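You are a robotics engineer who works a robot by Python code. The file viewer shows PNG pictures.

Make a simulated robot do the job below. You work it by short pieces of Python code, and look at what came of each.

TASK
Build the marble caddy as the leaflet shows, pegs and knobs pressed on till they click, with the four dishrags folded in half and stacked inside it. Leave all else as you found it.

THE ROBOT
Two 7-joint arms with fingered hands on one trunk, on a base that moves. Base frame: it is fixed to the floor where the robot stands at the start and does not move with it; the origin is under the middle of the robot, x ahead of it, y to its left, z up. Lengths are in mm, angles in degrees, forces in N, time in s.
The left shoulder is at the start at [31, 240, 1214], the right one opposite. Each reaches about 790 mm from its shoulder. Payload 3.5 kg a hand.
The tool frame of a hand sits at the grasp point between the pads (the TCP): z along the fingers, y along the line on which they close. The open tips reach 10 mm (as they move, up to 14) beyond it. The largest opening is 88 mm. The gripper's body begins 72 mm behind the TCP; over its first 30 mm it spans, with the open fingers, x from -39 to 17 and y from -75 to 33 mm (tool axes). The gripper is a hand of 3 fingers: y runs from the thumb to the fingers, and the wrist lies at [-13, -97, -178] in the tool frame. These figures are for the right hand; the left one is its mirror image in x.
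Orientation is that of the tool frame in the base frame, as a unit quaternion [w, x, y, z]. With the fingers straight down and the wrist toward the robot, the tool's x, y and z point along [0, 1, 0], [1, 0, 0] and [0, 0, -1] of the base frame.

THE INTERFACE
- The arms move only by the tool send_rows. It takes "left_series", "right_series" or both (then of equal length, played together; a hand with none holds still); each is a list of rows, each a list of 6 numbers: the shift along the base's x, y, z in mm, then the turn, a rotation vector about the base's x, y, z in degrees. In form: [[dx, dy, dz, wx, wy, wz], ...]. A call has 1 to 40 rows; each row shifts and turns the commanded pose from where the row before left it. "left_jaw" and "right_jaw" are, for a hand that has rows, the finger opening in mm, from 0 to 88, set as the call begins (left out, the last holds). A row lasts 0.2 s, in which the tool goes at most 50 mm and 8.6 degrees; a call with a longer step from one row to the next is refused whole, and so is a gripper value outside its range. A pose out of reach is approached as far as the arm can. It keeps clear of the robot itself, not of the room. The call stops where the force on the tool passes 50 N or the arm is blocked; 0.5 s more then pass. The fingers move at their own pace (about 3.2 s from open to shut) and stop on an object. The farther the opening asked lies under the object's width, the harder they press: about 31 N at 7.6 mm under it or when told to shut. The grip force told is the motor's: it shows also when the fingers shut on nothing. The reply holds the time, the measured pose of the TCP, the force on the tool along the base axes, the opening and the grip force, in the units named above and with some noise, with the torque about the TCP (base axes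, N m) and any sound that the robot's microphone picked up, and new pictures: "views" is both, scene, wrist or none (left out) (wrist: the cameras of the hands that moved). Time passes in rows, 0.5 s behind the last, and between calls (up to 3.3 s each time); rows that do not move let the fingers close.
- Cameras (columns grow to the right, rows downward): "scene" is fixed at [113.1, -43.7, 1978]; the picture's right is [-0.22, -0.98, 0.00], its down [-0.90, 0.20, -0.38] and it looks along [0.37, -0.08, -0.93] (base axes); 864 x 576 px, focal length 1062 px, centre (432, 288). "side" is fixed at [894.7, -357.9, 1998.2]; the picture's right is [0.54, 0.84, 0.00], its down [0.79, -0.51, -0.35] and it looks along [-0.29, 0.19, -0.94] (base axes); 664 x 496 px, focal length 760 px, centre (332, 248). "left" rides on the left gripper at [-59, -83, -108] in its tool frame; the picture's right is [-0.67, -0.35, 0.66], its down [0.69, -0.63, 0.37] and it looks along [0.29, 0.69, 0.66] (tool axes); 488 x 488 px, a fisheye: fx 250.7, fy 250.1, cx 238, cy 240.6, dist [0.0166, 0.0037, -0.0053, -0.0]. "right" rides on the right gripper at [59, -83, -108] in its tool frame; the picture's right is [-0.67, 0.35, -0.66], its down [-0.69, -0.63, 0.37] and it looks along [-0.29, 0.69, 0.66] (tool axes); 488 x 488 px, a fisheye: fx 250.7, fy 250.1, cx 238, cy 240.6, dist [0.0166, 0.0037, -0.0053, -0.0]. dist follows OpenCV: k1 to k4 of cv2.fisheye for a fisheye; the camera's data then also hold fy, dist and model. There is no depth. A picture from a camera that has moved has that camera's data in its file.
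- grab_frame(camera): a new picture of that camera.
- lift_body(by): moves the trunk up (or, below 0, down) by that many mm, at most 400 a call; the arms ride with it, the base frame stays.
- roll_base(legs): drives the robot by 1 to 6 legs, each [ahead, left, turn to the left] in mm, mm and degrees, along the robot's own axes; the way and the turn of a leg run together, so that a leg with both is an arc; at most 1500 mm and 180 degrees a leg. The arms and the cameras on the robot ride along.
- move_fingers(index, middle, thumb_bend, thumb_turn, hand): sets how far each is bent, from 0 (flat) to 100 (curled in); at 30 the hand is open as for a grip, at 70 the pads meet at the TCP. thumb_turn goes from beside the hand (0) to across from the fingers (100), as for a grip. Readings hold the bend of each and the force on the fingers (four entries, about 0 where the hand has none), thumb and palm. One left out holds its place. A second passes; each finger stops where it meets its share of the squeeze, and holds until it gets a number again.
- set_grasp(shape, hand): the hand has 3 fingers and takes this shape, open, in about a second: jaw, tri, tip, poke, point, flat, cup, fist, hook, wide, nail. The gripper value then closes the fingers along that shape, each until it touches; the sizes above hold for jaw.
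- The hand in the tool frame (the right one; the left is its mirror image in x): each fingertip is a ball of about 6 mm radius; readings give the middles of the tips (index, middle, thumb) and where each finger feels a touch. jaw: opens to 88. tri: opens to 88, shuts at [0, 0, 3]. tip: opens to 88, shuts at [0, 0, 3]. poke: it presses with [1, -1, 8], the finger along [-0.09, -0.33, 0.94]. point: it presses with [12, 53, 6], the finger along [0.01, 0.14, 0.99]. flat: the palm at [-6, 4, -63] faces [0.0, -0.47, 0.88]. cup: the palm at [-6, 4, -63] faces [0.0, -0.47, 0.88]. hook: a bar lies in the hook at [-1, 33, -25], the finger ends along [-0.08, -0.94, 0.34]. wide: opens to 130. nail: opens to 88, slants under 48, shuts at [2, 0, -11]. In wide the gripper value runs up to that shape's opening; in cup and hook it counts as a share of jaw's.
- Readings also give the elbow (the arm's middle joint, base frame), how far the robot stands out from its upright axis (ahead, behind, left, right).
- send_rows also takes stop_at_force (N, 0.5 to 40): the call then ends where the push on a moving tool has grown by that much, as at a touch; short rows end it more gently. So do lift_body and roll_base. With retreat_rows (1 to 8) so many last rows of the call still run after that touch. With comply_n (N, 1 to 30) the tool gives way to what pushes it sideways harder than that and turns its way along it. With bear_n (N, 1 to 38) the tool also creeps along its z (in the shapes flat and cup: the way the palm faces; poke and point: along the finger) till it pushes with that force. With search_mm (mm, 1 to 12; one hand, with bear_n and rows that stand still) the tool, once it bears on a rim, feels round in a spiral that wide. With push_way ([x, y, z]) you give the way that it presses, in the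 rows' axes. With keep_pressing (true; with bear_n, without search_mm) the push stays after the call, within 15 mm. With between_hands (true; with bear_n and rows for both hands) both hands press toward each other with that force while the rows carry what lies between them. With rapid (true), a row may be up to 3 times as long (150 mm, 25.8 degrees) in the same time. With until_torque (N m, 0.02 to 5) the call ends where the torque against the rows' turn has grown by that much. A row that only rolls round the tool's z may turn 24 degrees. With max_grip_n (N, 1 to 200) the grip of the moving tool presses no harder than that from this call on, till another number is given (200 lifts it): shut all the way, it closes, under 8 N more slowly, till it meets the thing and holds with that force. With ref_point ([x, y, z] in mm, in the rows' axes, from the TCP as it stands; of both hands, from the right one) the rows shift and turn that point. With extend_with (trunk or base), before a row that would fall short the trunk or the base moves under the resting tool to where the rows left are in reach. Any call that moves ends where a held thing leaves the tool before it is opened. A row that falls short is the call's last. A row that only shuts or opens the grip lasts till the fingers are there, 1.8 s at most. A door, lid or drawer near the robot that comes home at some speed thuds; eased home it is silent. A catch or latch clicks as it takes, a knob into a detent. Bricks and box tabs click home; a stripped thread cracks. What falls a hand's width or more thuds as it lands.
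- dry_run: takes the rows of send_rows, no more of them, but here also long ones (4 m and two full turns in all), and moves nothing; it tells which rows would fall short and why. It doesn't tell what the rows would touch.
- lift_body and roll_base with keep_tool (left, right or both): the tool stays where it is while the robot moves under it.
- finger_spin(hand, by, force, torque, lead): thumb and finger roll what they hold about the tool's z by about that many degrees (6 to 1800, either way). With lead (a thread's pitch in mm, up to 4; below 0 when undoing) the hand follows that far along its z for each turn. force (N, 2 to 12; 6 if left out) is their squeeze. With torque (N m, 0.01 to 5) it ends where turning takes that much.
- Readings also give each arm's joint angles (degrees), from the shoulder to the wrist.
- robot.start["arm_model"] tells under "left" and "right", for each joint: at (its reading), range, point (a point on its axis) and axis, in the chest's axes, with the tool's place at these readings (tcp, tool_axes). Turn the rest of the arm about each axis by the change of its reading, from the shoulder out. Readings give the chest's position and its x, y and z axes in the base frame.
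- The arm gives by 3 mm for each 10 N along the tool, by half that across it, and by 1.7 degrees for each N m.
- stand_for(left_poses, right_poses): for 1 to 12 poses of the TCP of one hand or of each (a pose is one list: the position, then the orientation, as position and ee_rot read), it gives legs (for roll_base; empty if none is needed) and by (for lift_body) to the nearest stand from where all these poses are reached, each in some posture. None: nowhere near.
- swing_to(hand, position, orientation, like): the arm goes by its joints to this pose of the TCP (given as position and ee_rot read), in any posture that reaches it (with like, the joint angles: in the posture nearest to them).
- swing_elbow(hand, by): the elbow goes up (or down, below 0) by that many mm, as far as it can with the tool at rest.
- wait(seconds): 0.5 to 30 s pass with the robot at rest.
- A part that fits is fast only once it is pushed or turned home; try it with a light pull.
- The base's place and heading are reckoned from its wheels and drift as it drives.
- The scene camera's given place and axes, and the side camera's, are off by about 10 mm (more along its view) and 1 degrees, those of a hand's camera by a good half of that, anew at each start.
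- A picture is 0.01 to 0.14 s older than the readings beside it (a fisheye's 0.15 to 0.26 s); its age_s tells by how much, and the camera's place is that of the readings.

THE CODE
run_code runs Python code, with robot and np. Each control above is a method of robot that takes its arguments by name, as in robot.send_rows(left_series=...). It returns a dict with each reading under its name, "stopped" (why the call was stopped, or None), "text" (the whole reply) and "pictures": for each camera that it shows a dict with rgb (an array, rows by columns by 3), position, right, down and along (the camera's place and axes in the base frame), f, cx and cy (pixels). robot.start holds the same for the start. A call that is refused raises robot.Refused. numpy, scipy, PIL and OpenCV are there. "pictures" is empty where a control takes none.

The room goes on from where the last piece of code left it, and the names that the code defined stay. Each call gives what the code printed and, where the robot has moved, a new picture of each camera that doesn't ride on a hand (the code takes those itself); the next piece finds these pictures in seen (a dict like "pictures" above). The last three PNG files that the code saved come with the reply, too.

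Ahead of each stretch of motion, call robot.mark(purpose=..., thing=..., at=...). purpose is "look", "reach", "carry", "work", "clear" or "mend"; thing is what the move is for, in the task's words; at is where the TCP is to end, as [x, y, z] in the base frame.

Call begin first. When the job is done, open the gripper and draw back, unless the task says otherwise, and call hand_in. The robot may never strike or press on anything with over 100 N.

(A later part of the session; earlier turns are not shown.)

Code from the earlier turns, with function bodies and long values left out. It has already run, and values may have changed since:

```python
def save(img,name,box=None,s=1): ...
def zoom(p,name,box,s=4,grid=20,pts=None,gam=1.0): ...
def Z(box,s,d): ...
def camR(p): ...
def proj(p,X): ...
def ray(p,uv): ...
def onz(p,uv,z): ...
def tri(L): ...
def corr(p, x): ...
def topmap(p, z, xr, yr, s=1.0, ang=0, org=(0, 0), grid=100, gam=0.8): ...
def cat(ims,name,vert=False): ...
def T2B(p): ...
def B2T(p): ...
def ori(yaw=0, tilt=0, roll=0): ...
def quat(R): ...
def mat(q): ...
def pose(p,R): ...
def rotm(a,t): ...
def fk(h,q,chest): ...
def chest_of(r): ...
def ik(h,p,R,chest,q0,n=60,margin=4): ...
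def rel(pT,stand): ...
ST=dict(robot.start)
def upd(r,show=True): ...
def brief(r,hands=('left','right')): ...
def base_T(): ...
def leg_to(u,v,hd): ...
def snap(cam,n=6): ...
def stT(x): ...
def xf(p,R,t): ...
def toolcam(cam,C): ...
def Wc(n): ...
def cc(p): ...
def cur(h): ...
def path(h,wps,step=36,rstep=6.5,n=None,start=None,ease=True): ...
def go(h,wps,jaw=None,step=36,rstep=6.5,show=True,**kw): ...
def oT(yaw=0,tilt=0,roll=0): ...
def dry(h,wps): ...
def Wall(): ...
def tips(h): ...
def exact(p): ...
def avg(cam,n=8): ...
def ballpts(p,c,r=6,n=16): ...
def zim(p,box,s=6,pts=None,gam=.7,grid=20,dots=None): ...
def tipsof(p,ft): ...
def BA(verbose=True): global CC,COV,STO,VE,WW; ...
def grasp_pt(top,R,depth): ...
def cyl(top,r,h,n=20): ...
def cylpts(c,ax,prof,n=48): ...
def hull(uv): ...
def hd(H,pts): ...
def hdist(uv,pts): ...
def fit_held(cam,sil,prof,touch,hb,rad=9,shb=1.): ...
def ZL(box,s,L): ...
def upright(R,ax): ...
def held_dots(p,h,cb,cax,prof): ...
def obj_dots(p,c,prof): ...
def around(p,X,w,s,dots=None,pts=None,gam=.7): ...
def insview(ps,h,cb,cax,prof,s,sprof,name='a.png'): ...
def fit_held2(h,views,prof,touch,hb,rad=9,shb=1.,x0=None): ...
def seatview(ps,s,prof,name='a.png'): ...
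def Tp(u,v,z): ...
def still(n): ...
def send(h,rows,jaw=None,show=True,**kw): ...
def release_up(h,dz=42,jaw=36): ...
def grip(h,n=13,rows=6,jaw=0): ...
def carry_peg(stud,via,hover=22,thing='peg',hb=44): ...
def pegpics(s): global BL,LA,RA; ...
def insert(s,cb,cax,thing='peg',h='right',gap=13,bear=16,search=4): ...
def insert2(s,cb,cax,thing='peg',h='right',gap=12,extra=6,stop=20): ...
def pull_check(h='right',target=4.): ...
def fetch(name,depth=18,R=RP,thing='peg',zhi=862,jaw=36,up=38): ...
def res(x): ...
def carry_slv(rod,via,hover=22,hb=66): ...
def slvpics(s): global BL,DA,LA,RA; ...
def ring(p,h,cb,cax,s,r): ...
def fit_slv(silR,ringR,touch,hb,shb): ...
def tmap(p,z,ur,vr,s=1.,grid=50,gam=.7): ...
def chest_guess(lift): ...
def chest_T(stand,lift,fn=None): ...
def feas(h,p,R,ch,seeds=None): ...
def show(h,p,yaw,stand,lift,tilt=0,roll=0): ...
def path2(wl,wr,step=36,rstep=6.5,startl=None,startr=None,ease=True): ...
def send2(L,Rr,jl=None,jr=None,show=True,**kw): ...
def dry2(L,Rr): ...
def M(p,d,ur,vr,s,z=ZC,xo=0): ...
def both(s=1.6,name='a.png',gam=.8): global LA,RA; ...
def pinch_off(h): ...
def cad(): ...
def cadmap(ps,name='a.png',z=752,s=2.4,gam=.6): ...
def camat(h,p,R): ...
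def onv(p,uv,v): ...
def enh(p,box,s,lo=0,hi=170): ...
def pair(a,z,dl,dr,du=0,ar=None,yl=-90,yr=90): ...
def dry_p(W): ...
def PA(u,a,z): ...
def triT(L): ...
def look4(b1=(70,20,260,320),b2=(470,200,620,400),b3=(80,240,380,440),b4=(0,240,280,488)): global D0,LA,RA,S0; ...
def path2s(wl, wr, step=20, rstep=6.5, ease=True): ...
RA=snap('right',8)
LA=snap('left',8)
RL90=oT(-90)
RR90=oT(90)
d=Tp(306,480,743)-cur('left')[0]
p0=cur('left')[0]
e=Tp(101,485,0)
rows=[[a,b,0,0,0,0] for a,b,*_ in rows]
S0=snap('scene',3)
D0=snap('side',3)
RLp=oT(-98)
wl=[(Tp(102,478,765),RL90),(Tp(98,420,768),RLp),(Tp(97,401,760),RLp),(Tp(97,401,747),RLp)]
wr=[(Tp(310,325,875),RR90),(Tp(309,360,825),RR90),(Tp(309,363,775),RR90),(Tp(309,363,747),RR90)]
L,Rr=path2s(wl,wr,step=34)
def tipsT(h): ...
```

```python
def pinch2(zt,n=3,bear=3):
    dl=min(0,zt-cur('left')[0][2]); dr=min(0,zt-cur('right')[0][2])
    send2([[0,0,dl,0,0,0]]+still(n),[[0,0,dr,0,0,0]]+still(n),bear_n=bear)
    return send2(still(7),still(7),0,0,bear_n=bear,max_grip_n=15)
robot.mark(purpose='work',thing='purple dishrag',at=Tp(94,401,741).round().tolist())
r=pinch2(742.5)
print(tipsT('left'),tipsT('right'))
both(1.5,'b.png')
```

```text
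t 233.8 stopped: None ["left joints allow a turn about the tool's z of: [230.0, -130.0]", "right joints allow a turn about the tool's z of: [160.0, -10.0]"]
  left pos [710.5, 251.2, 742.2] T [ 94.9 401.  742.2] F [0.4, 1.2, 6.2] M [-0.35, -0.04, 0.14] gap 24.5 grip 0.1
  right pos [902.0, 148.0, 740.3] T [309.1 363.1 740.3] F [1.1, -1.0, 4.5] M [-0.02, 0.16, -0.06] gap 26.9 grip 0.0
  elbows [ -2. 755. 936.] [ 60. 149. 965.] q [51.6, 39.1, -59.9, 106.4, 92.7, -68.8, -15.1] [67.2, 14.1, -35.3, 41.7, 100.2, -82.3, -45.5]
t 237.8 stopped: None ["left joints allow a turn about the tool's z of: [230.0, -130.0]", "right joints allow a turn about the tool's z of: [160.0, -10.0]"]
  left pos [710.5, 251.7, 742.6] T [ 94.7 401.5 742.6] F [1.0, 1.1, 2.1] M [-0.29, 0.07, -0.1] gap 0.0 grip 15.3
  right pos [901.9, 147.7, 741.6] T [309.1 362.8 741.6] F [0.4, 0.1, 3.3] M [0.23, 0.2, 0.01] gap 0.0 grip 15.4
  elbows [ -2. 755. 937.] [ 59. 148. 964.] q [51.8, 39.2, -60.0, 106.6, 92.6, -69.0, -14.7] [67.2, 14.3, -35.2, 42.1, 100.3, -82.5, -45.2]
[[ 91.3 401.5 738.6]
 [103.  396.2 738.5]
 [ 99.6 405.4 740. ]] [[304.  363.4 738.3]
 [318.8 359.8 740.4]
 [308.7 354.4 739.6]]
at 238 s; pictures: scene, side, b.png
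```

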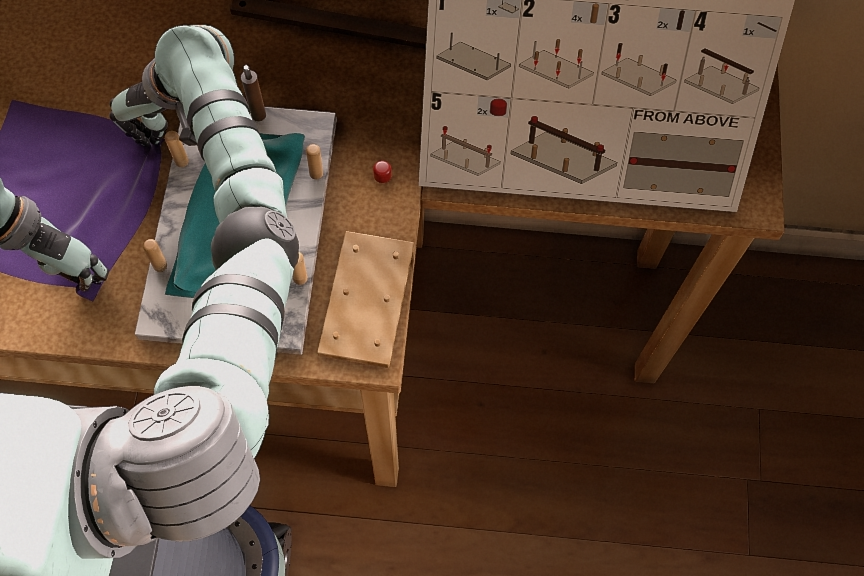

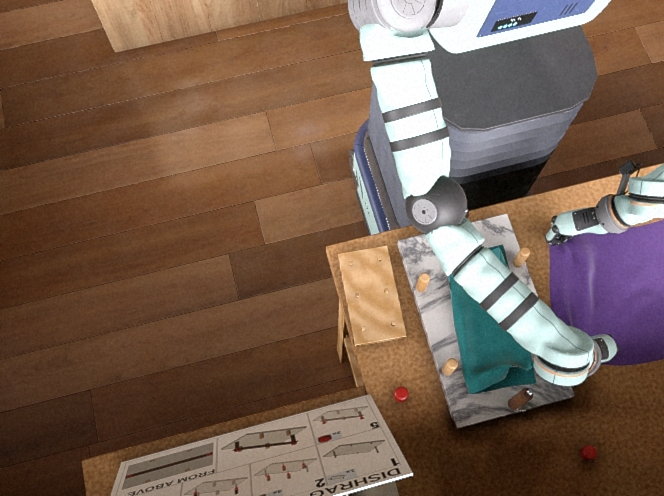

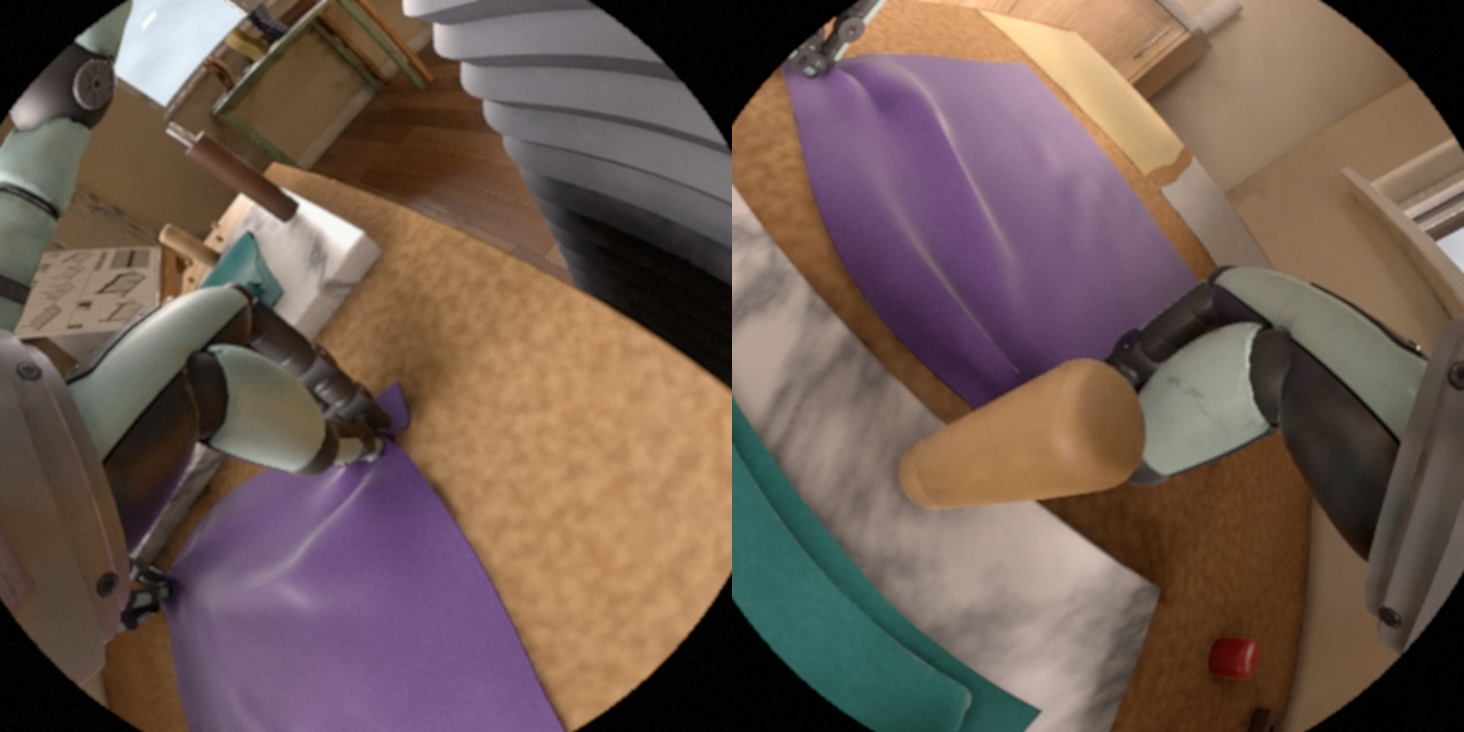

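```python
RR94=oT(92)
wl=[(Tp(94,406,790),RLp),(Tp(90,410,900),oT(-95)),(Tp(87,385,1000),oT(-92)),(Tp(86,335,1046),RL90),(Tp(86,255,1050),RL90),(Tp(86,175,1020),RL90),(PA(86,-60,1000),RL90)]
wr=[(Tp(309,370,790),RR90),(Tp(307,385,900),RR90),(Tp(305,376,1000),RR94),(Tp(304,333,1046),RR94),(Tp(304,255,1050),RR94),(Tp(304,177,1020),RR94),(PA(304,-57,1000),RR94)]
L,Rr=path2s(wl,wr,step=26); print(len(L),dry2(L,Rr))
robot.mark(purpose='carry',thing='purple dishrag',at=wl[-1][0].round().tolist())
r=send2(L,Rr)
```

```text
24 ['every row is in reach', 'left fingertips at the last pose, as now bent (base frame): [[623.0, 25.0, 995.0], [633.0, 17.0, 994.0], [631.0, 27.0, 996.0]]']
t 243.7 stopped: None ["left joints allow a turn about the tool's z of: [50.0, -70.0]", "right joints allow a turn about the tool's z of: [190.0, -30.0]"]
  left pos [625.6, 23.2, 997.2] T [ 85.9 157.8 997.2] F [0.9, 1.5, -0.5] M [-0.21, 0.11, -0.11] gap 0.0 grip 15.1
  right pos [833.3, -43.2, 999.0] T [303.9 160.  999. ] F [-0.3, -0.8, 0.7] M [-0.04, 0.02, -0.17] gap 0.0 grip 14.8
  elbows [  91.  539. 1126.] [  57.   -3. 1072.] q [101.9, 10.9, -62.3, 86.3, 105.6, -75.5, 27.2] [75.5, 48.1, -26.6, 64.9, 140.0, -123.5, -17.8]
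at 244 s; pictures: scene, side
```

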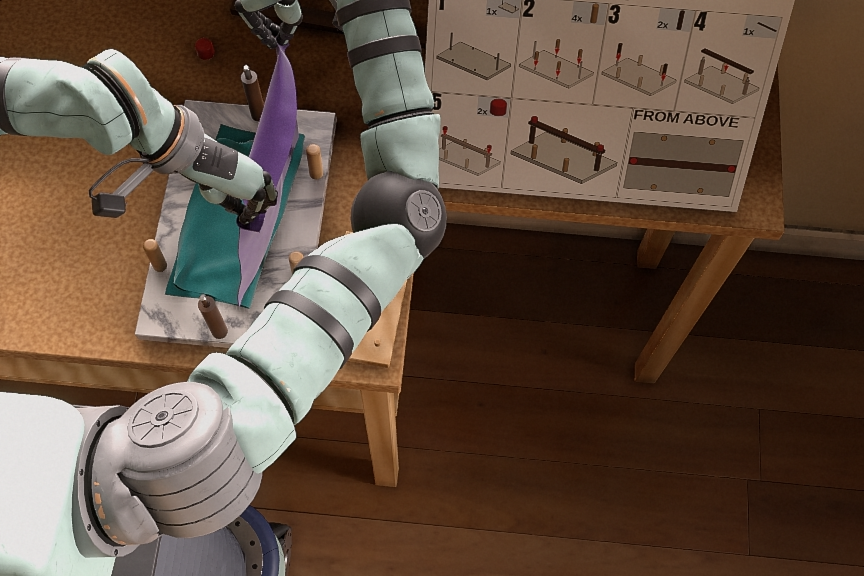

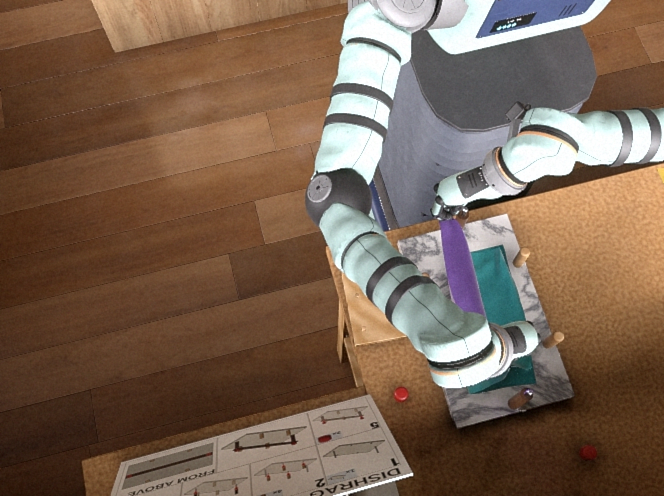

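```python
look4(b1=(170,20,400,340),b2=(380,180,580,440),b3=(40,220,420,488),b4=(0,60,300,400))
```

```text
at 244 s; pictures: a.png, b.png
```

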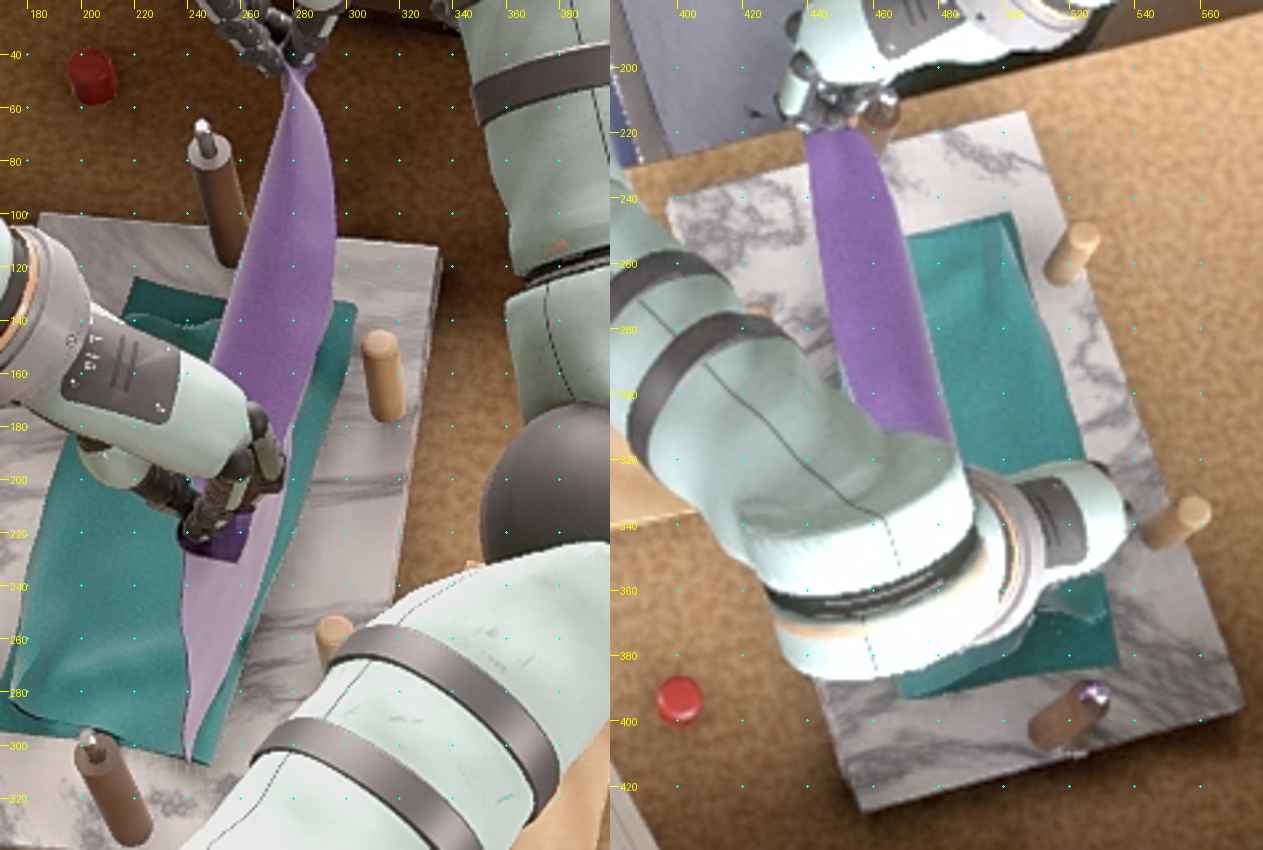

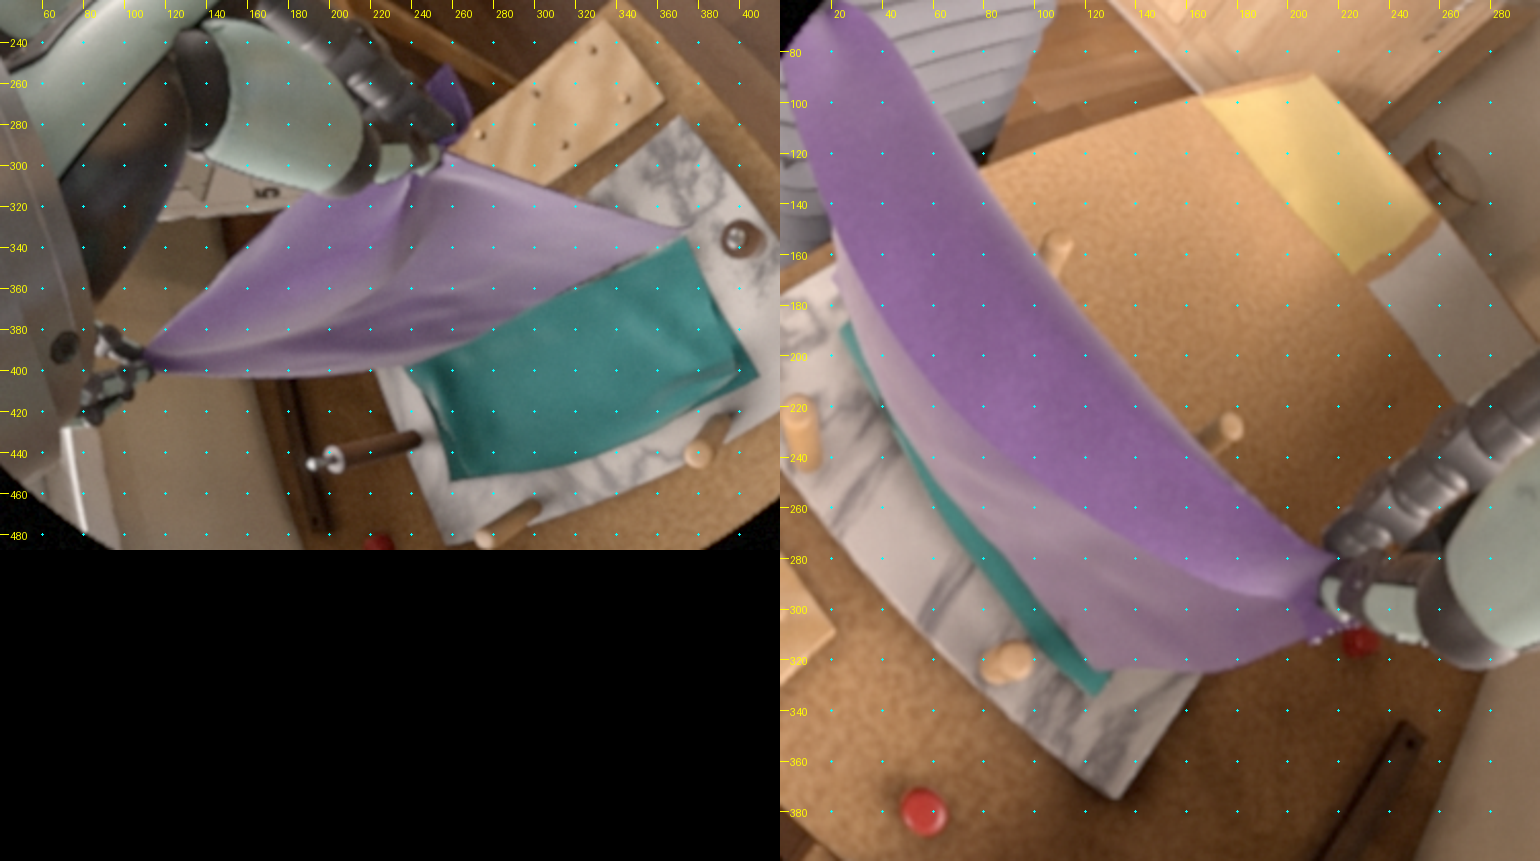

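```python
print('near',triT([(S0,(241,308)),(LA,(374,330))]),triT([(S0,(241,308)),(LA,(374,330)),(RA,(21,169))]))
print('far',triT([(LA,(238,397)),(RA,(125,324))]))
for z in (770,780,790):
    print(z,[B2T(onz(cc(LA),uv,z))[:2].round().tolist() for uv in [(350,343),(315,360),(280,379),(255,390)]],
     [B2T(onz(cc(RA),uv,z))[:2].round().tolist() for uv in [(35,205),(60,247),(90,283),(110,309)]])
```

```text
near (array([ 65.7, 189.3, 779.2]), [[1.7, -2.0], [2.4, -0.2]]) (array([ 63.7, 190.2, 787.7]), [[-0.4, -3.1], [2.9, -1.0], [-1.2, 1.2]])
far (array([312.1, 159.1, 770.7]), [[-0.5, 1.3], [-1.7, 0.4]])
770 [[105.0, 180.0], [160.0, 171.0], [223.0, 166.0], [273.0, 161.0]] [[114.0, 184.0], [182.0, 173.0], [244.0, 170.0], [286.0, 163.0]]
780 [[103.0, 182.0], [156.0, 173.0], [217.0, 169.0], [266.0, 163.0]] [[118.0, 181.0], [185.0, 170.0], [244.0, 167.0], [285.0, 160.0]]
790 [[101.0, 184.0], [152.0, 175.0], [211.0, 171.0], [258.0, 166.0]] [[122.0, 177.0], [187.0, 167.0], [245.0, 164.0], [284.0, 158.0]]
at 244 s; pictures: none, as the robot has not moved
```

```python
wl=[(PA(90,-86,986),RL90),(PA(91,-78,974),RL90),(PA(91,-55,958),RL90),(PA(91,50,854),RL90)]
wr=[(PA(308,-78,992),RR94),(PA(309,-70,981),RR94),(PA(309,-48,965),RR94),(PA(309,52,860),RR94)]
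L,Rr=path2s(wl,wr,step=14); print(len(L),dry2(L,Rr))
robot.mark(purpose='work',thing='purple dishrag',at=wl[-1][0].round().tolist())
r=send2(L,Rr)
S0=snap('scene',3); D0=snap('side',3); both(1.5,'b.png')
cadmap([S0,D0,RA],'a.png',s=2.2,z=757)
```

```text
19 ['every row is in reach', 'left fingertips at the last pose, as now bent (base frame): [[663.0, 129.0, 852.0], [673.0, 122.0, 850.0], [671.0, 130.0, 852.0]]']
t 248.9 stopped: None ["left joints allow a turn about the tool's z of: [120.0, -100.0]", "right joints allow a turn about the tool's z of: [140.0, -40.0]"]
  left pos [665.9, 128.3, 854.6] T [ 91.1 270.3 854.6] F [0.1, 0.2, -0.2] M [-0.05, -0.08, -0.03] gap 0.0 grip 15.2
  right pos [872.5, 60.1, 860.3] T [308.7 270.4 860.3] F [-0.1, -0.2, -0.7] M [0.12, 0.17, -0.11] gap 0.0 grip 15.1
  elbows [  82.  655. 1024.] [ 61.  63. 992.] q [78.8, 26.7, -69.6, 105.6, 89.2, -66.4, 19.9] [66.7, 30.8, -28.7, 63.2, 115.4, -104.7, -28.9]
at 249 s; pictures: scene, side, b.png, a.png
```

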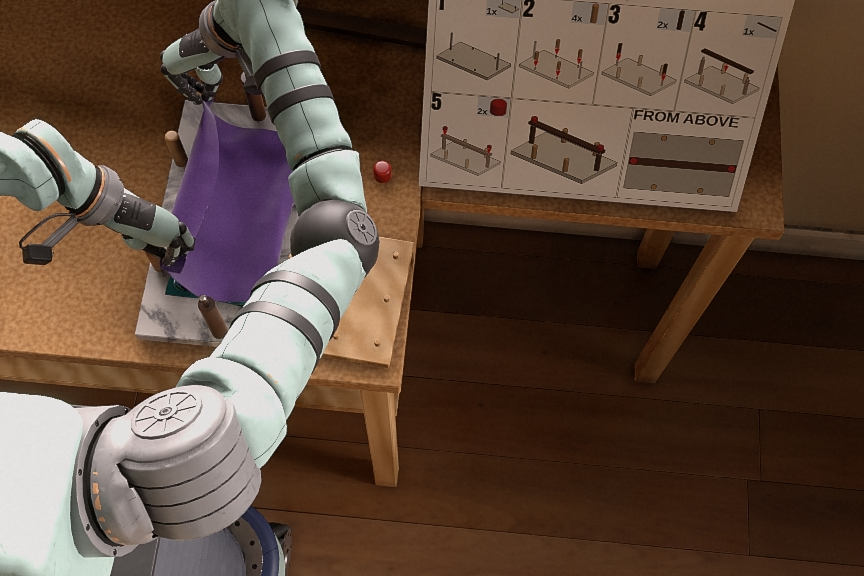

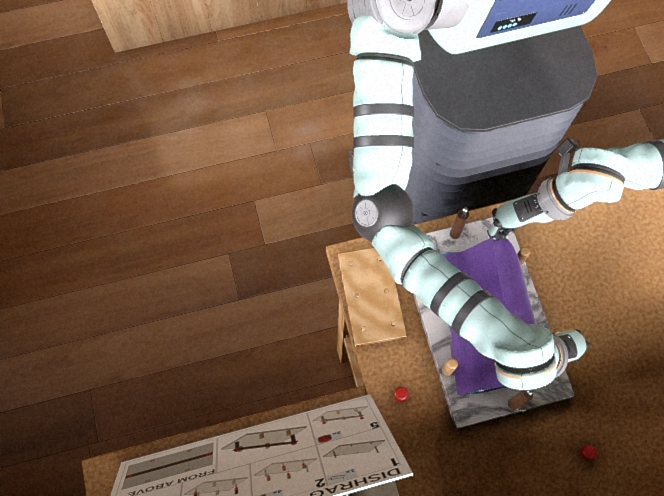

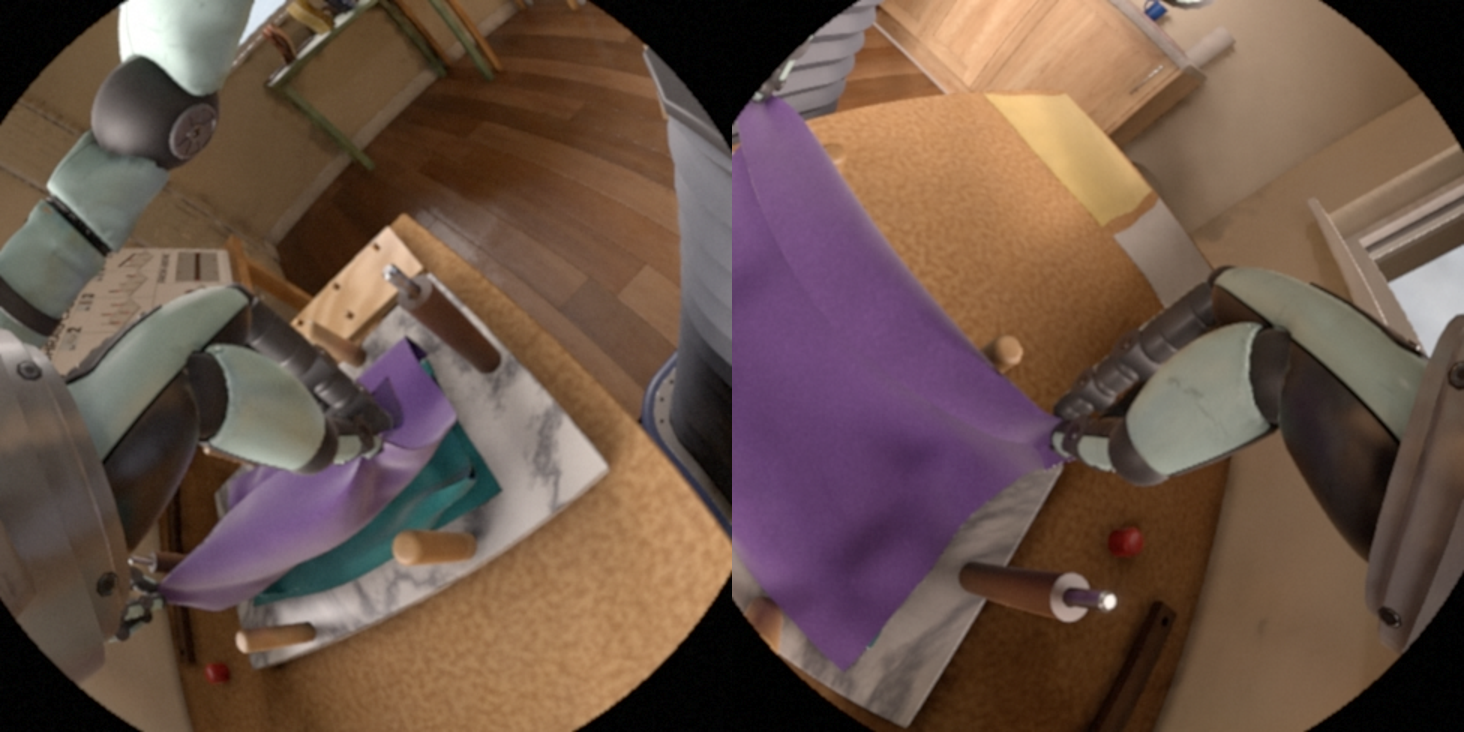

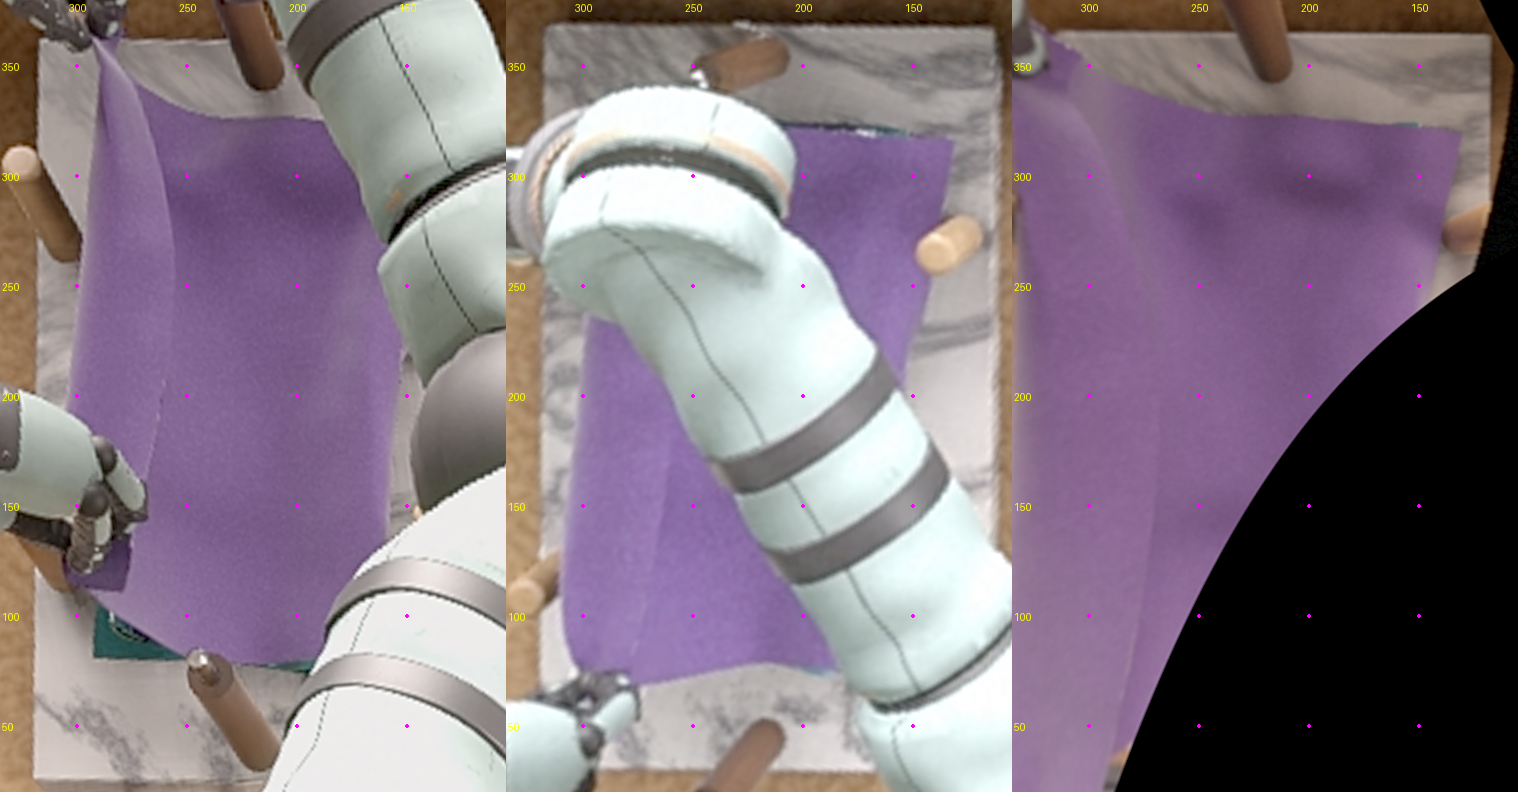

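```python
LA=snap('left',8)
cat([zim(LA,(225,205,345,365),5.5,grid=10,gam=.6),tmap(LA,754,(50,160),(130,240),8,grid=10)],'a.png')
```

```text
at 249 s; pictures: a.png
```

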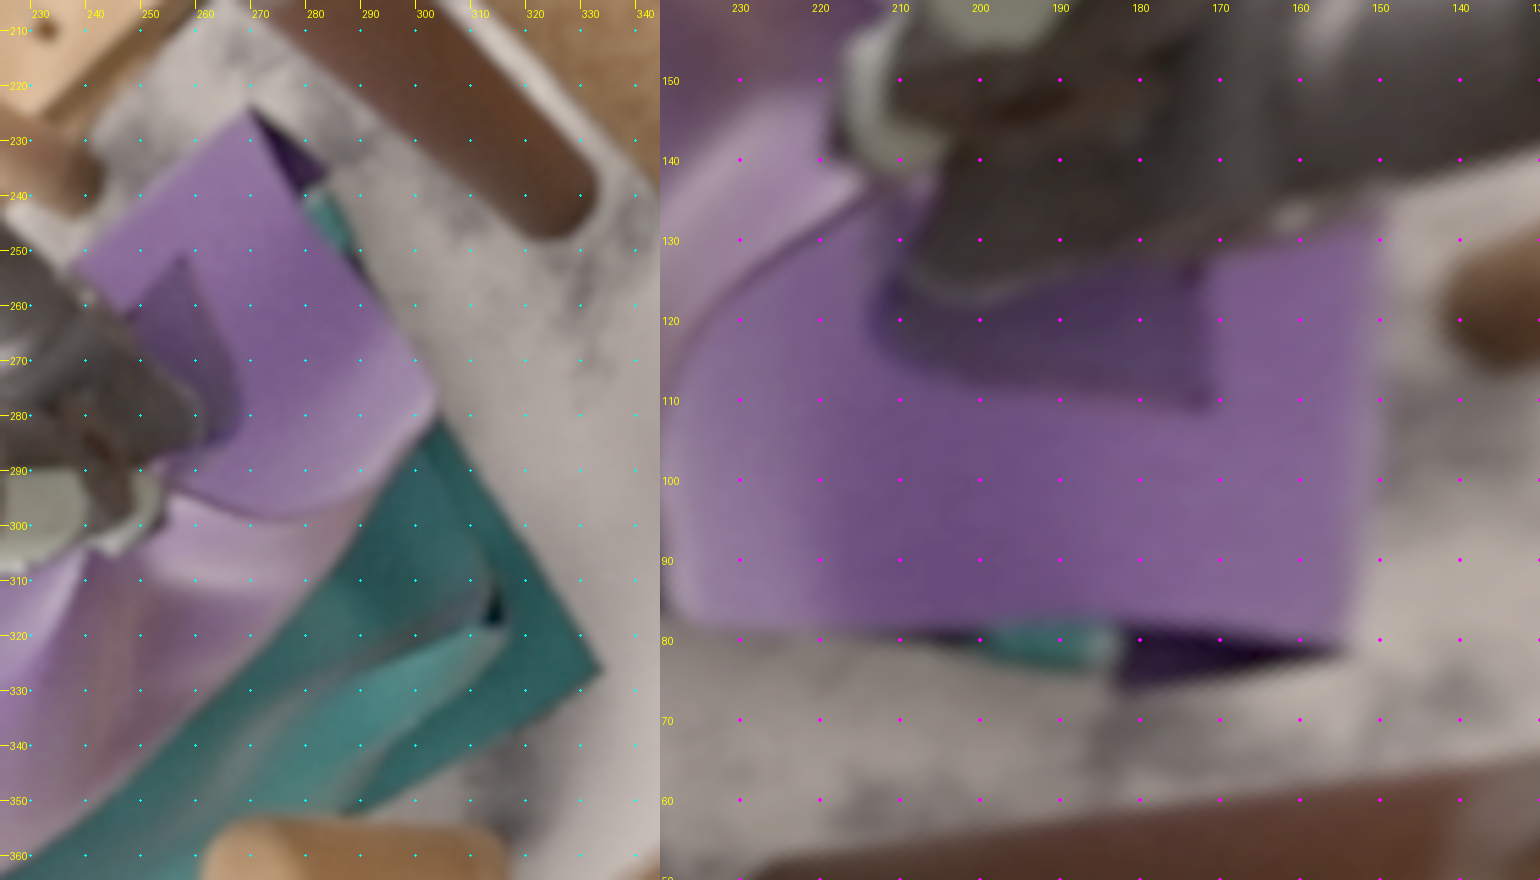

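```python
wl=[(PA(91,-45,950),RL90),(PA(91,-80,985),RL90),(PA(91,-92,986),RL90)]
wr=[(PA(309,-40,955),RR94),(PA(309,-70,990),RR94),(PA(309,-78,992),RR94)]
L,Rr=path2s(wl,wr,step=22); print(len(L),dry2(L,Rr))
robot.mark(purpose='mend',thing='purple dishrag',at=wl[-1][0].round().tolist())
r=send2(L,Rr)
```

```text
11 ['every row is in reach', 'left fingertips at the last pose, as now bent (base frame): [[618.0, -6.0, 984.0], [628.0, -14.0, 982.0], [625.0, -6.0, 984.0]]']
t 252.1 stopped: None ["left joints allow a turn about the tool's z of: [40.0, -50.0]", "right joints allow a turn about the tool's z of: [160.0, -20.0]"]
  left pos [620.4, -7.5, 985.5] T [ 90.6 127.1 985.5] F [1.8, 2.0, -2.5] M [-0.27, 0.23, 0.07] gap 0.0 grip 14.6
  right pos [830.8, -63.9, 992.2] T [308.1 139.6 992.2] F [-0.2, 0.2, -2.0] M [0.01, 0.04, -0.13] gap 0.0 grip 14.8
  elbows [  82.  509. 1121.] [  55.   -8. 1074.] q [102.7, 5.1, -62.9, 77.7, 104.9, -73.7, 23.2] [75.3, 49.3, -27.1, 61.6, 141.2, -124.2, -21.2]
at 252 s; pictures: scene, side
```

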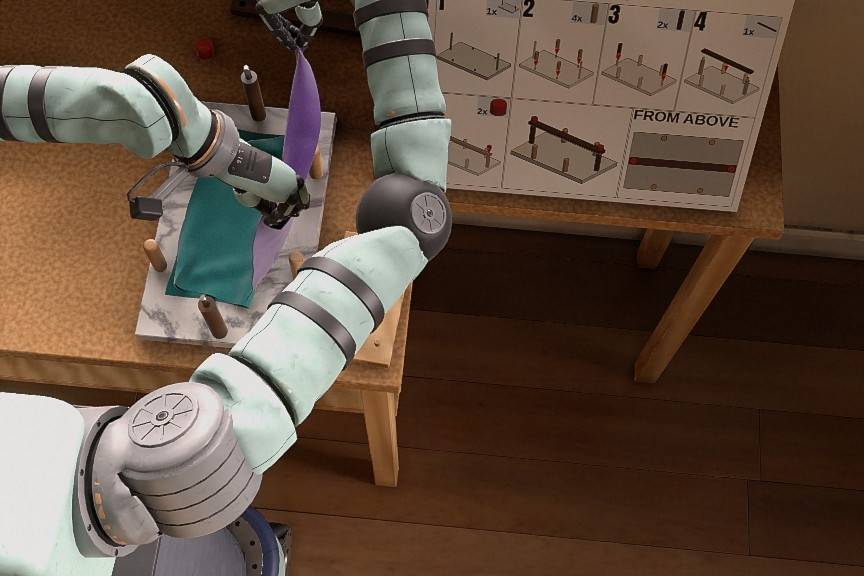

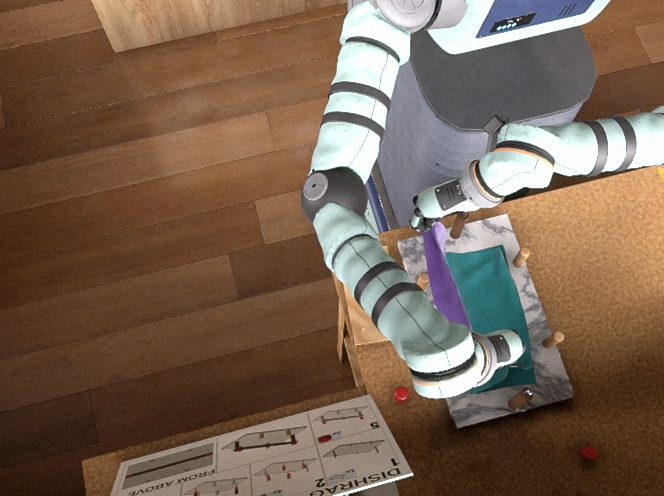

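```python
look4(b1=(210,120,350,340),b2=(380,180,580,440),b3=(200,270,440,440),b4=(0,130,200,380))
```

```text
at 254 s; pictures: a.png, b.png
```

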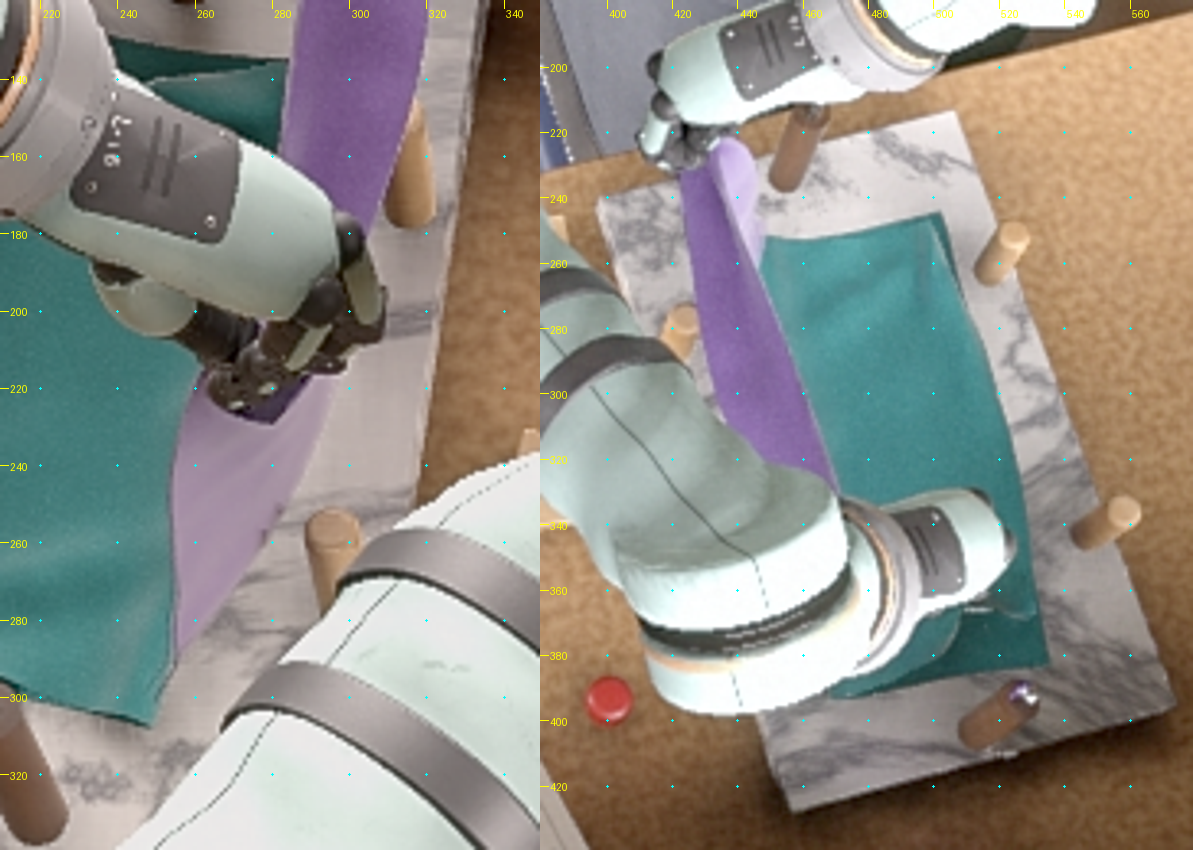

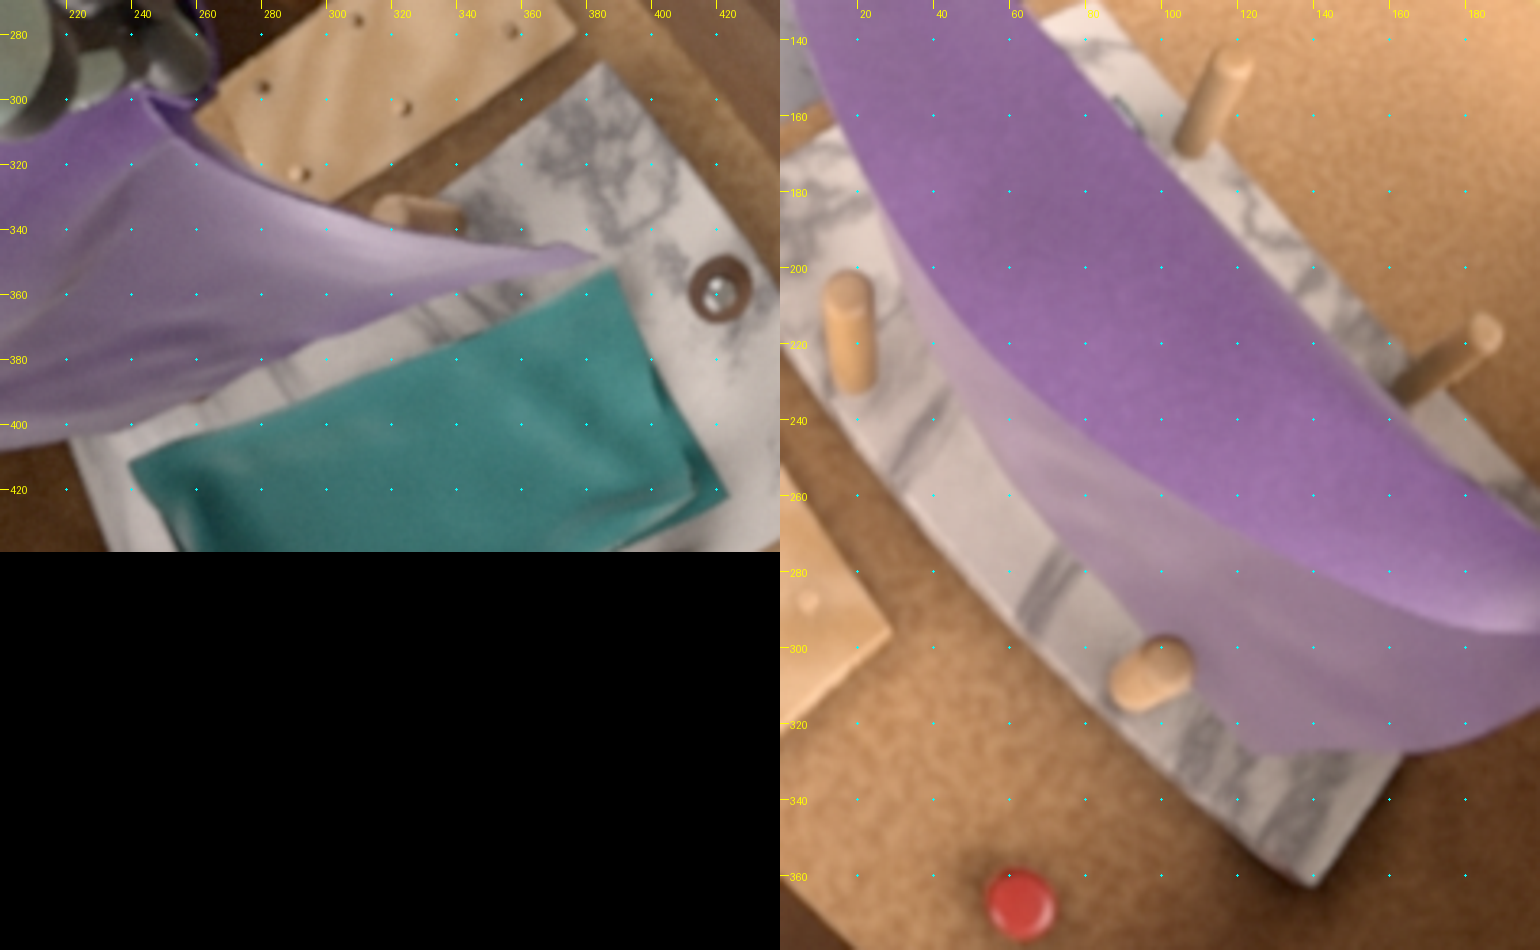

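```python
print('near',triT([(S0,(251,303)),(LA,(383.5,349))]),triT([(S0,(255,292)),(LA,(383.5,349))]))
print('far',triT([(LA,(236,400)),(RA,(124.5,328))]))
for z in (755,765,775):
    print(z,[B2T(onz(cc(LA),uv,z))[:2].round().tolist() for uv in [(383.5,349),(350,355),(320,365),(290,375),(260,392)]],
     [B2T(onz(cc(RA),uv,z))[:2].round().tolist() for uv in [(40,220),(58,255),(85,283),(110,313),(124.5,328)]],
     [B2T(onz(cc(S0),uv,z))[:2].round().tolist() for uv in [(255,292),(270,270),(285,246),(295,225)]])
print(ST['left_fingertips'],ST['left_bend'],ST['right_fingertips'])
S0=snap('scene',8);LA=snap('left',8)
cat([zim(S0,(235,265,285,315),14,grid=10,gam=.7),zim(LA,(345,325,405,375),14,grid=10)],'a.png')
```

```text
near (array([ 76.6, 182.7, 763.9]), [[0.2, -0.2], [0.3, 0.0]]) (array([ 78.9, 180.1, 783.3]), [[-3.7, 3.3], [-4.9, -0.4]])
far (array([317.3, 133. , 765.9]), [[-0.7, 2.1], [-2.8, 0.7]])
755 [[78.0, 182.0], [119.0, 161.0], [162.0, 149.0], [210.0, 137.0], [271.0, 136.0]] [[136.0, 159.0], [191.0, 147.0], [243.0, 147.0], [294.0, 141.0], [322.0, 139.0]] [[95.0, 182.0], [126.0, 168.0], [161.0, 154.0], [191.0, 145.0]]
765 [[77.0, 183.0], [116.0, 163.0], [158.0, 150.0], [205.0, 139.0], [264.0, 138.0]] [[140.0, 156.0], [193.0, 144.0], [243.0, 145.0], [293.0, 139.0], [320.0, 136.0]] [[91.0, 180.0], [122.0, 166.0], [156.0, 152.0], [186.0, 143.0]]
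775 [[76.0, 183.0], [114.0, 164.0], [155.0, 152.0], [200.0, 141.0], [258.0, 140.0]] [[144.0, 153.0], [195.0, 141.0], [244.0, 142.0], [292.0, 136.0], [318.0, 134.0]] [[87.0, 178.0], [118.0, 164.0], [152.0, 150.0], [182.0, 142.0]]
[[-4.7, -8.5, -1.1], [9.1, 6.4, 5.0], [2.9, 2.6, -0.6]] [74.0, 68.0, 70.0, 100.0] [[5.1, 0.6, 3.3], [-9.7, -2.9, 1.2], [0.4, -8.4, 2.0]]
at 254 s; pictures: a.png
```

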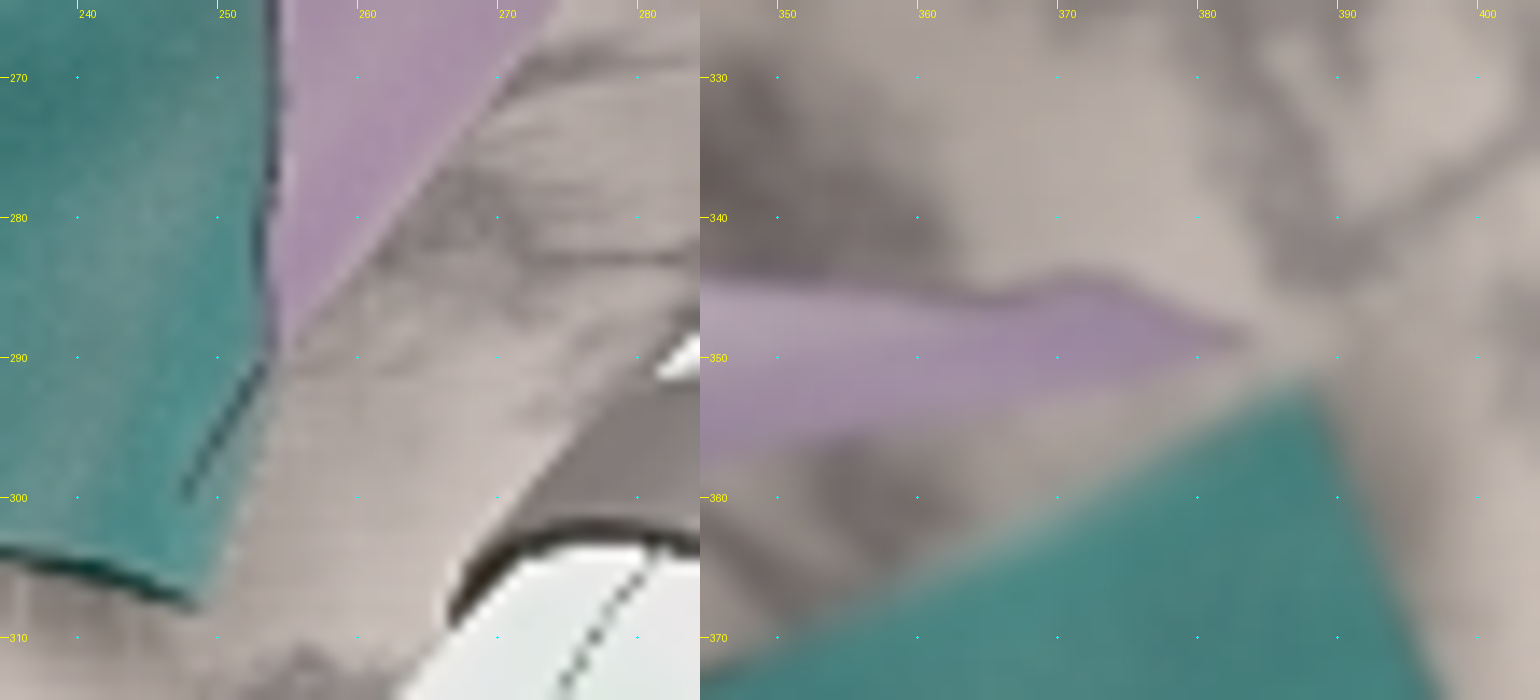

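```python
RLt=oT(-78,35)
wl=[(PA(87,-88,990),RLt)]
wr=[(PA(310,-76,996),RR94)]
L,Rr=path2s(wl,wr,step=10,rstep=6.5); print(len(L),dry2(L,Rr))
r=send2(L,Rr)
```

```text
8 ['every row is in reach', 'left fingertips at the last pose, as now bent (base frame): [[615.0, 6.0, 987.0], [626.0, -10.0, 990.0], [621.0, -4.0, 992.0]]']
t 256.3 stopped: None ["left joints allow a turn about the tool's z of: [20.0, -50.0]", "right joints allow a turn about the tool's z of: [160.0, -20.0]"]
  left pos [617.8, -1.6, 990.9] T [ 86.3 131.9 990.9] F [0.0, 0.8, -1.1] M [-0.1, -0.12, 0.06] gap 0.0 grip 12.5
  right pos [833.0, -62.8, 996.1] T [309.8 141.3 996.1] F [0.1, -0.1, -1.5] M [0.04, 0.06, -0.18] gap 0.0 grip 14.6
  elbows [ 71. 586. 996.] [  57.   -6. 1077.] q [76.2, 12.0, -58.4, 105.5, 51.7, -50.8, 42.6] [76.2, 49.1, -27.4, 60.8, 141.4, -124.6, -21.0]
at 256 s; pictures: scene, side
```

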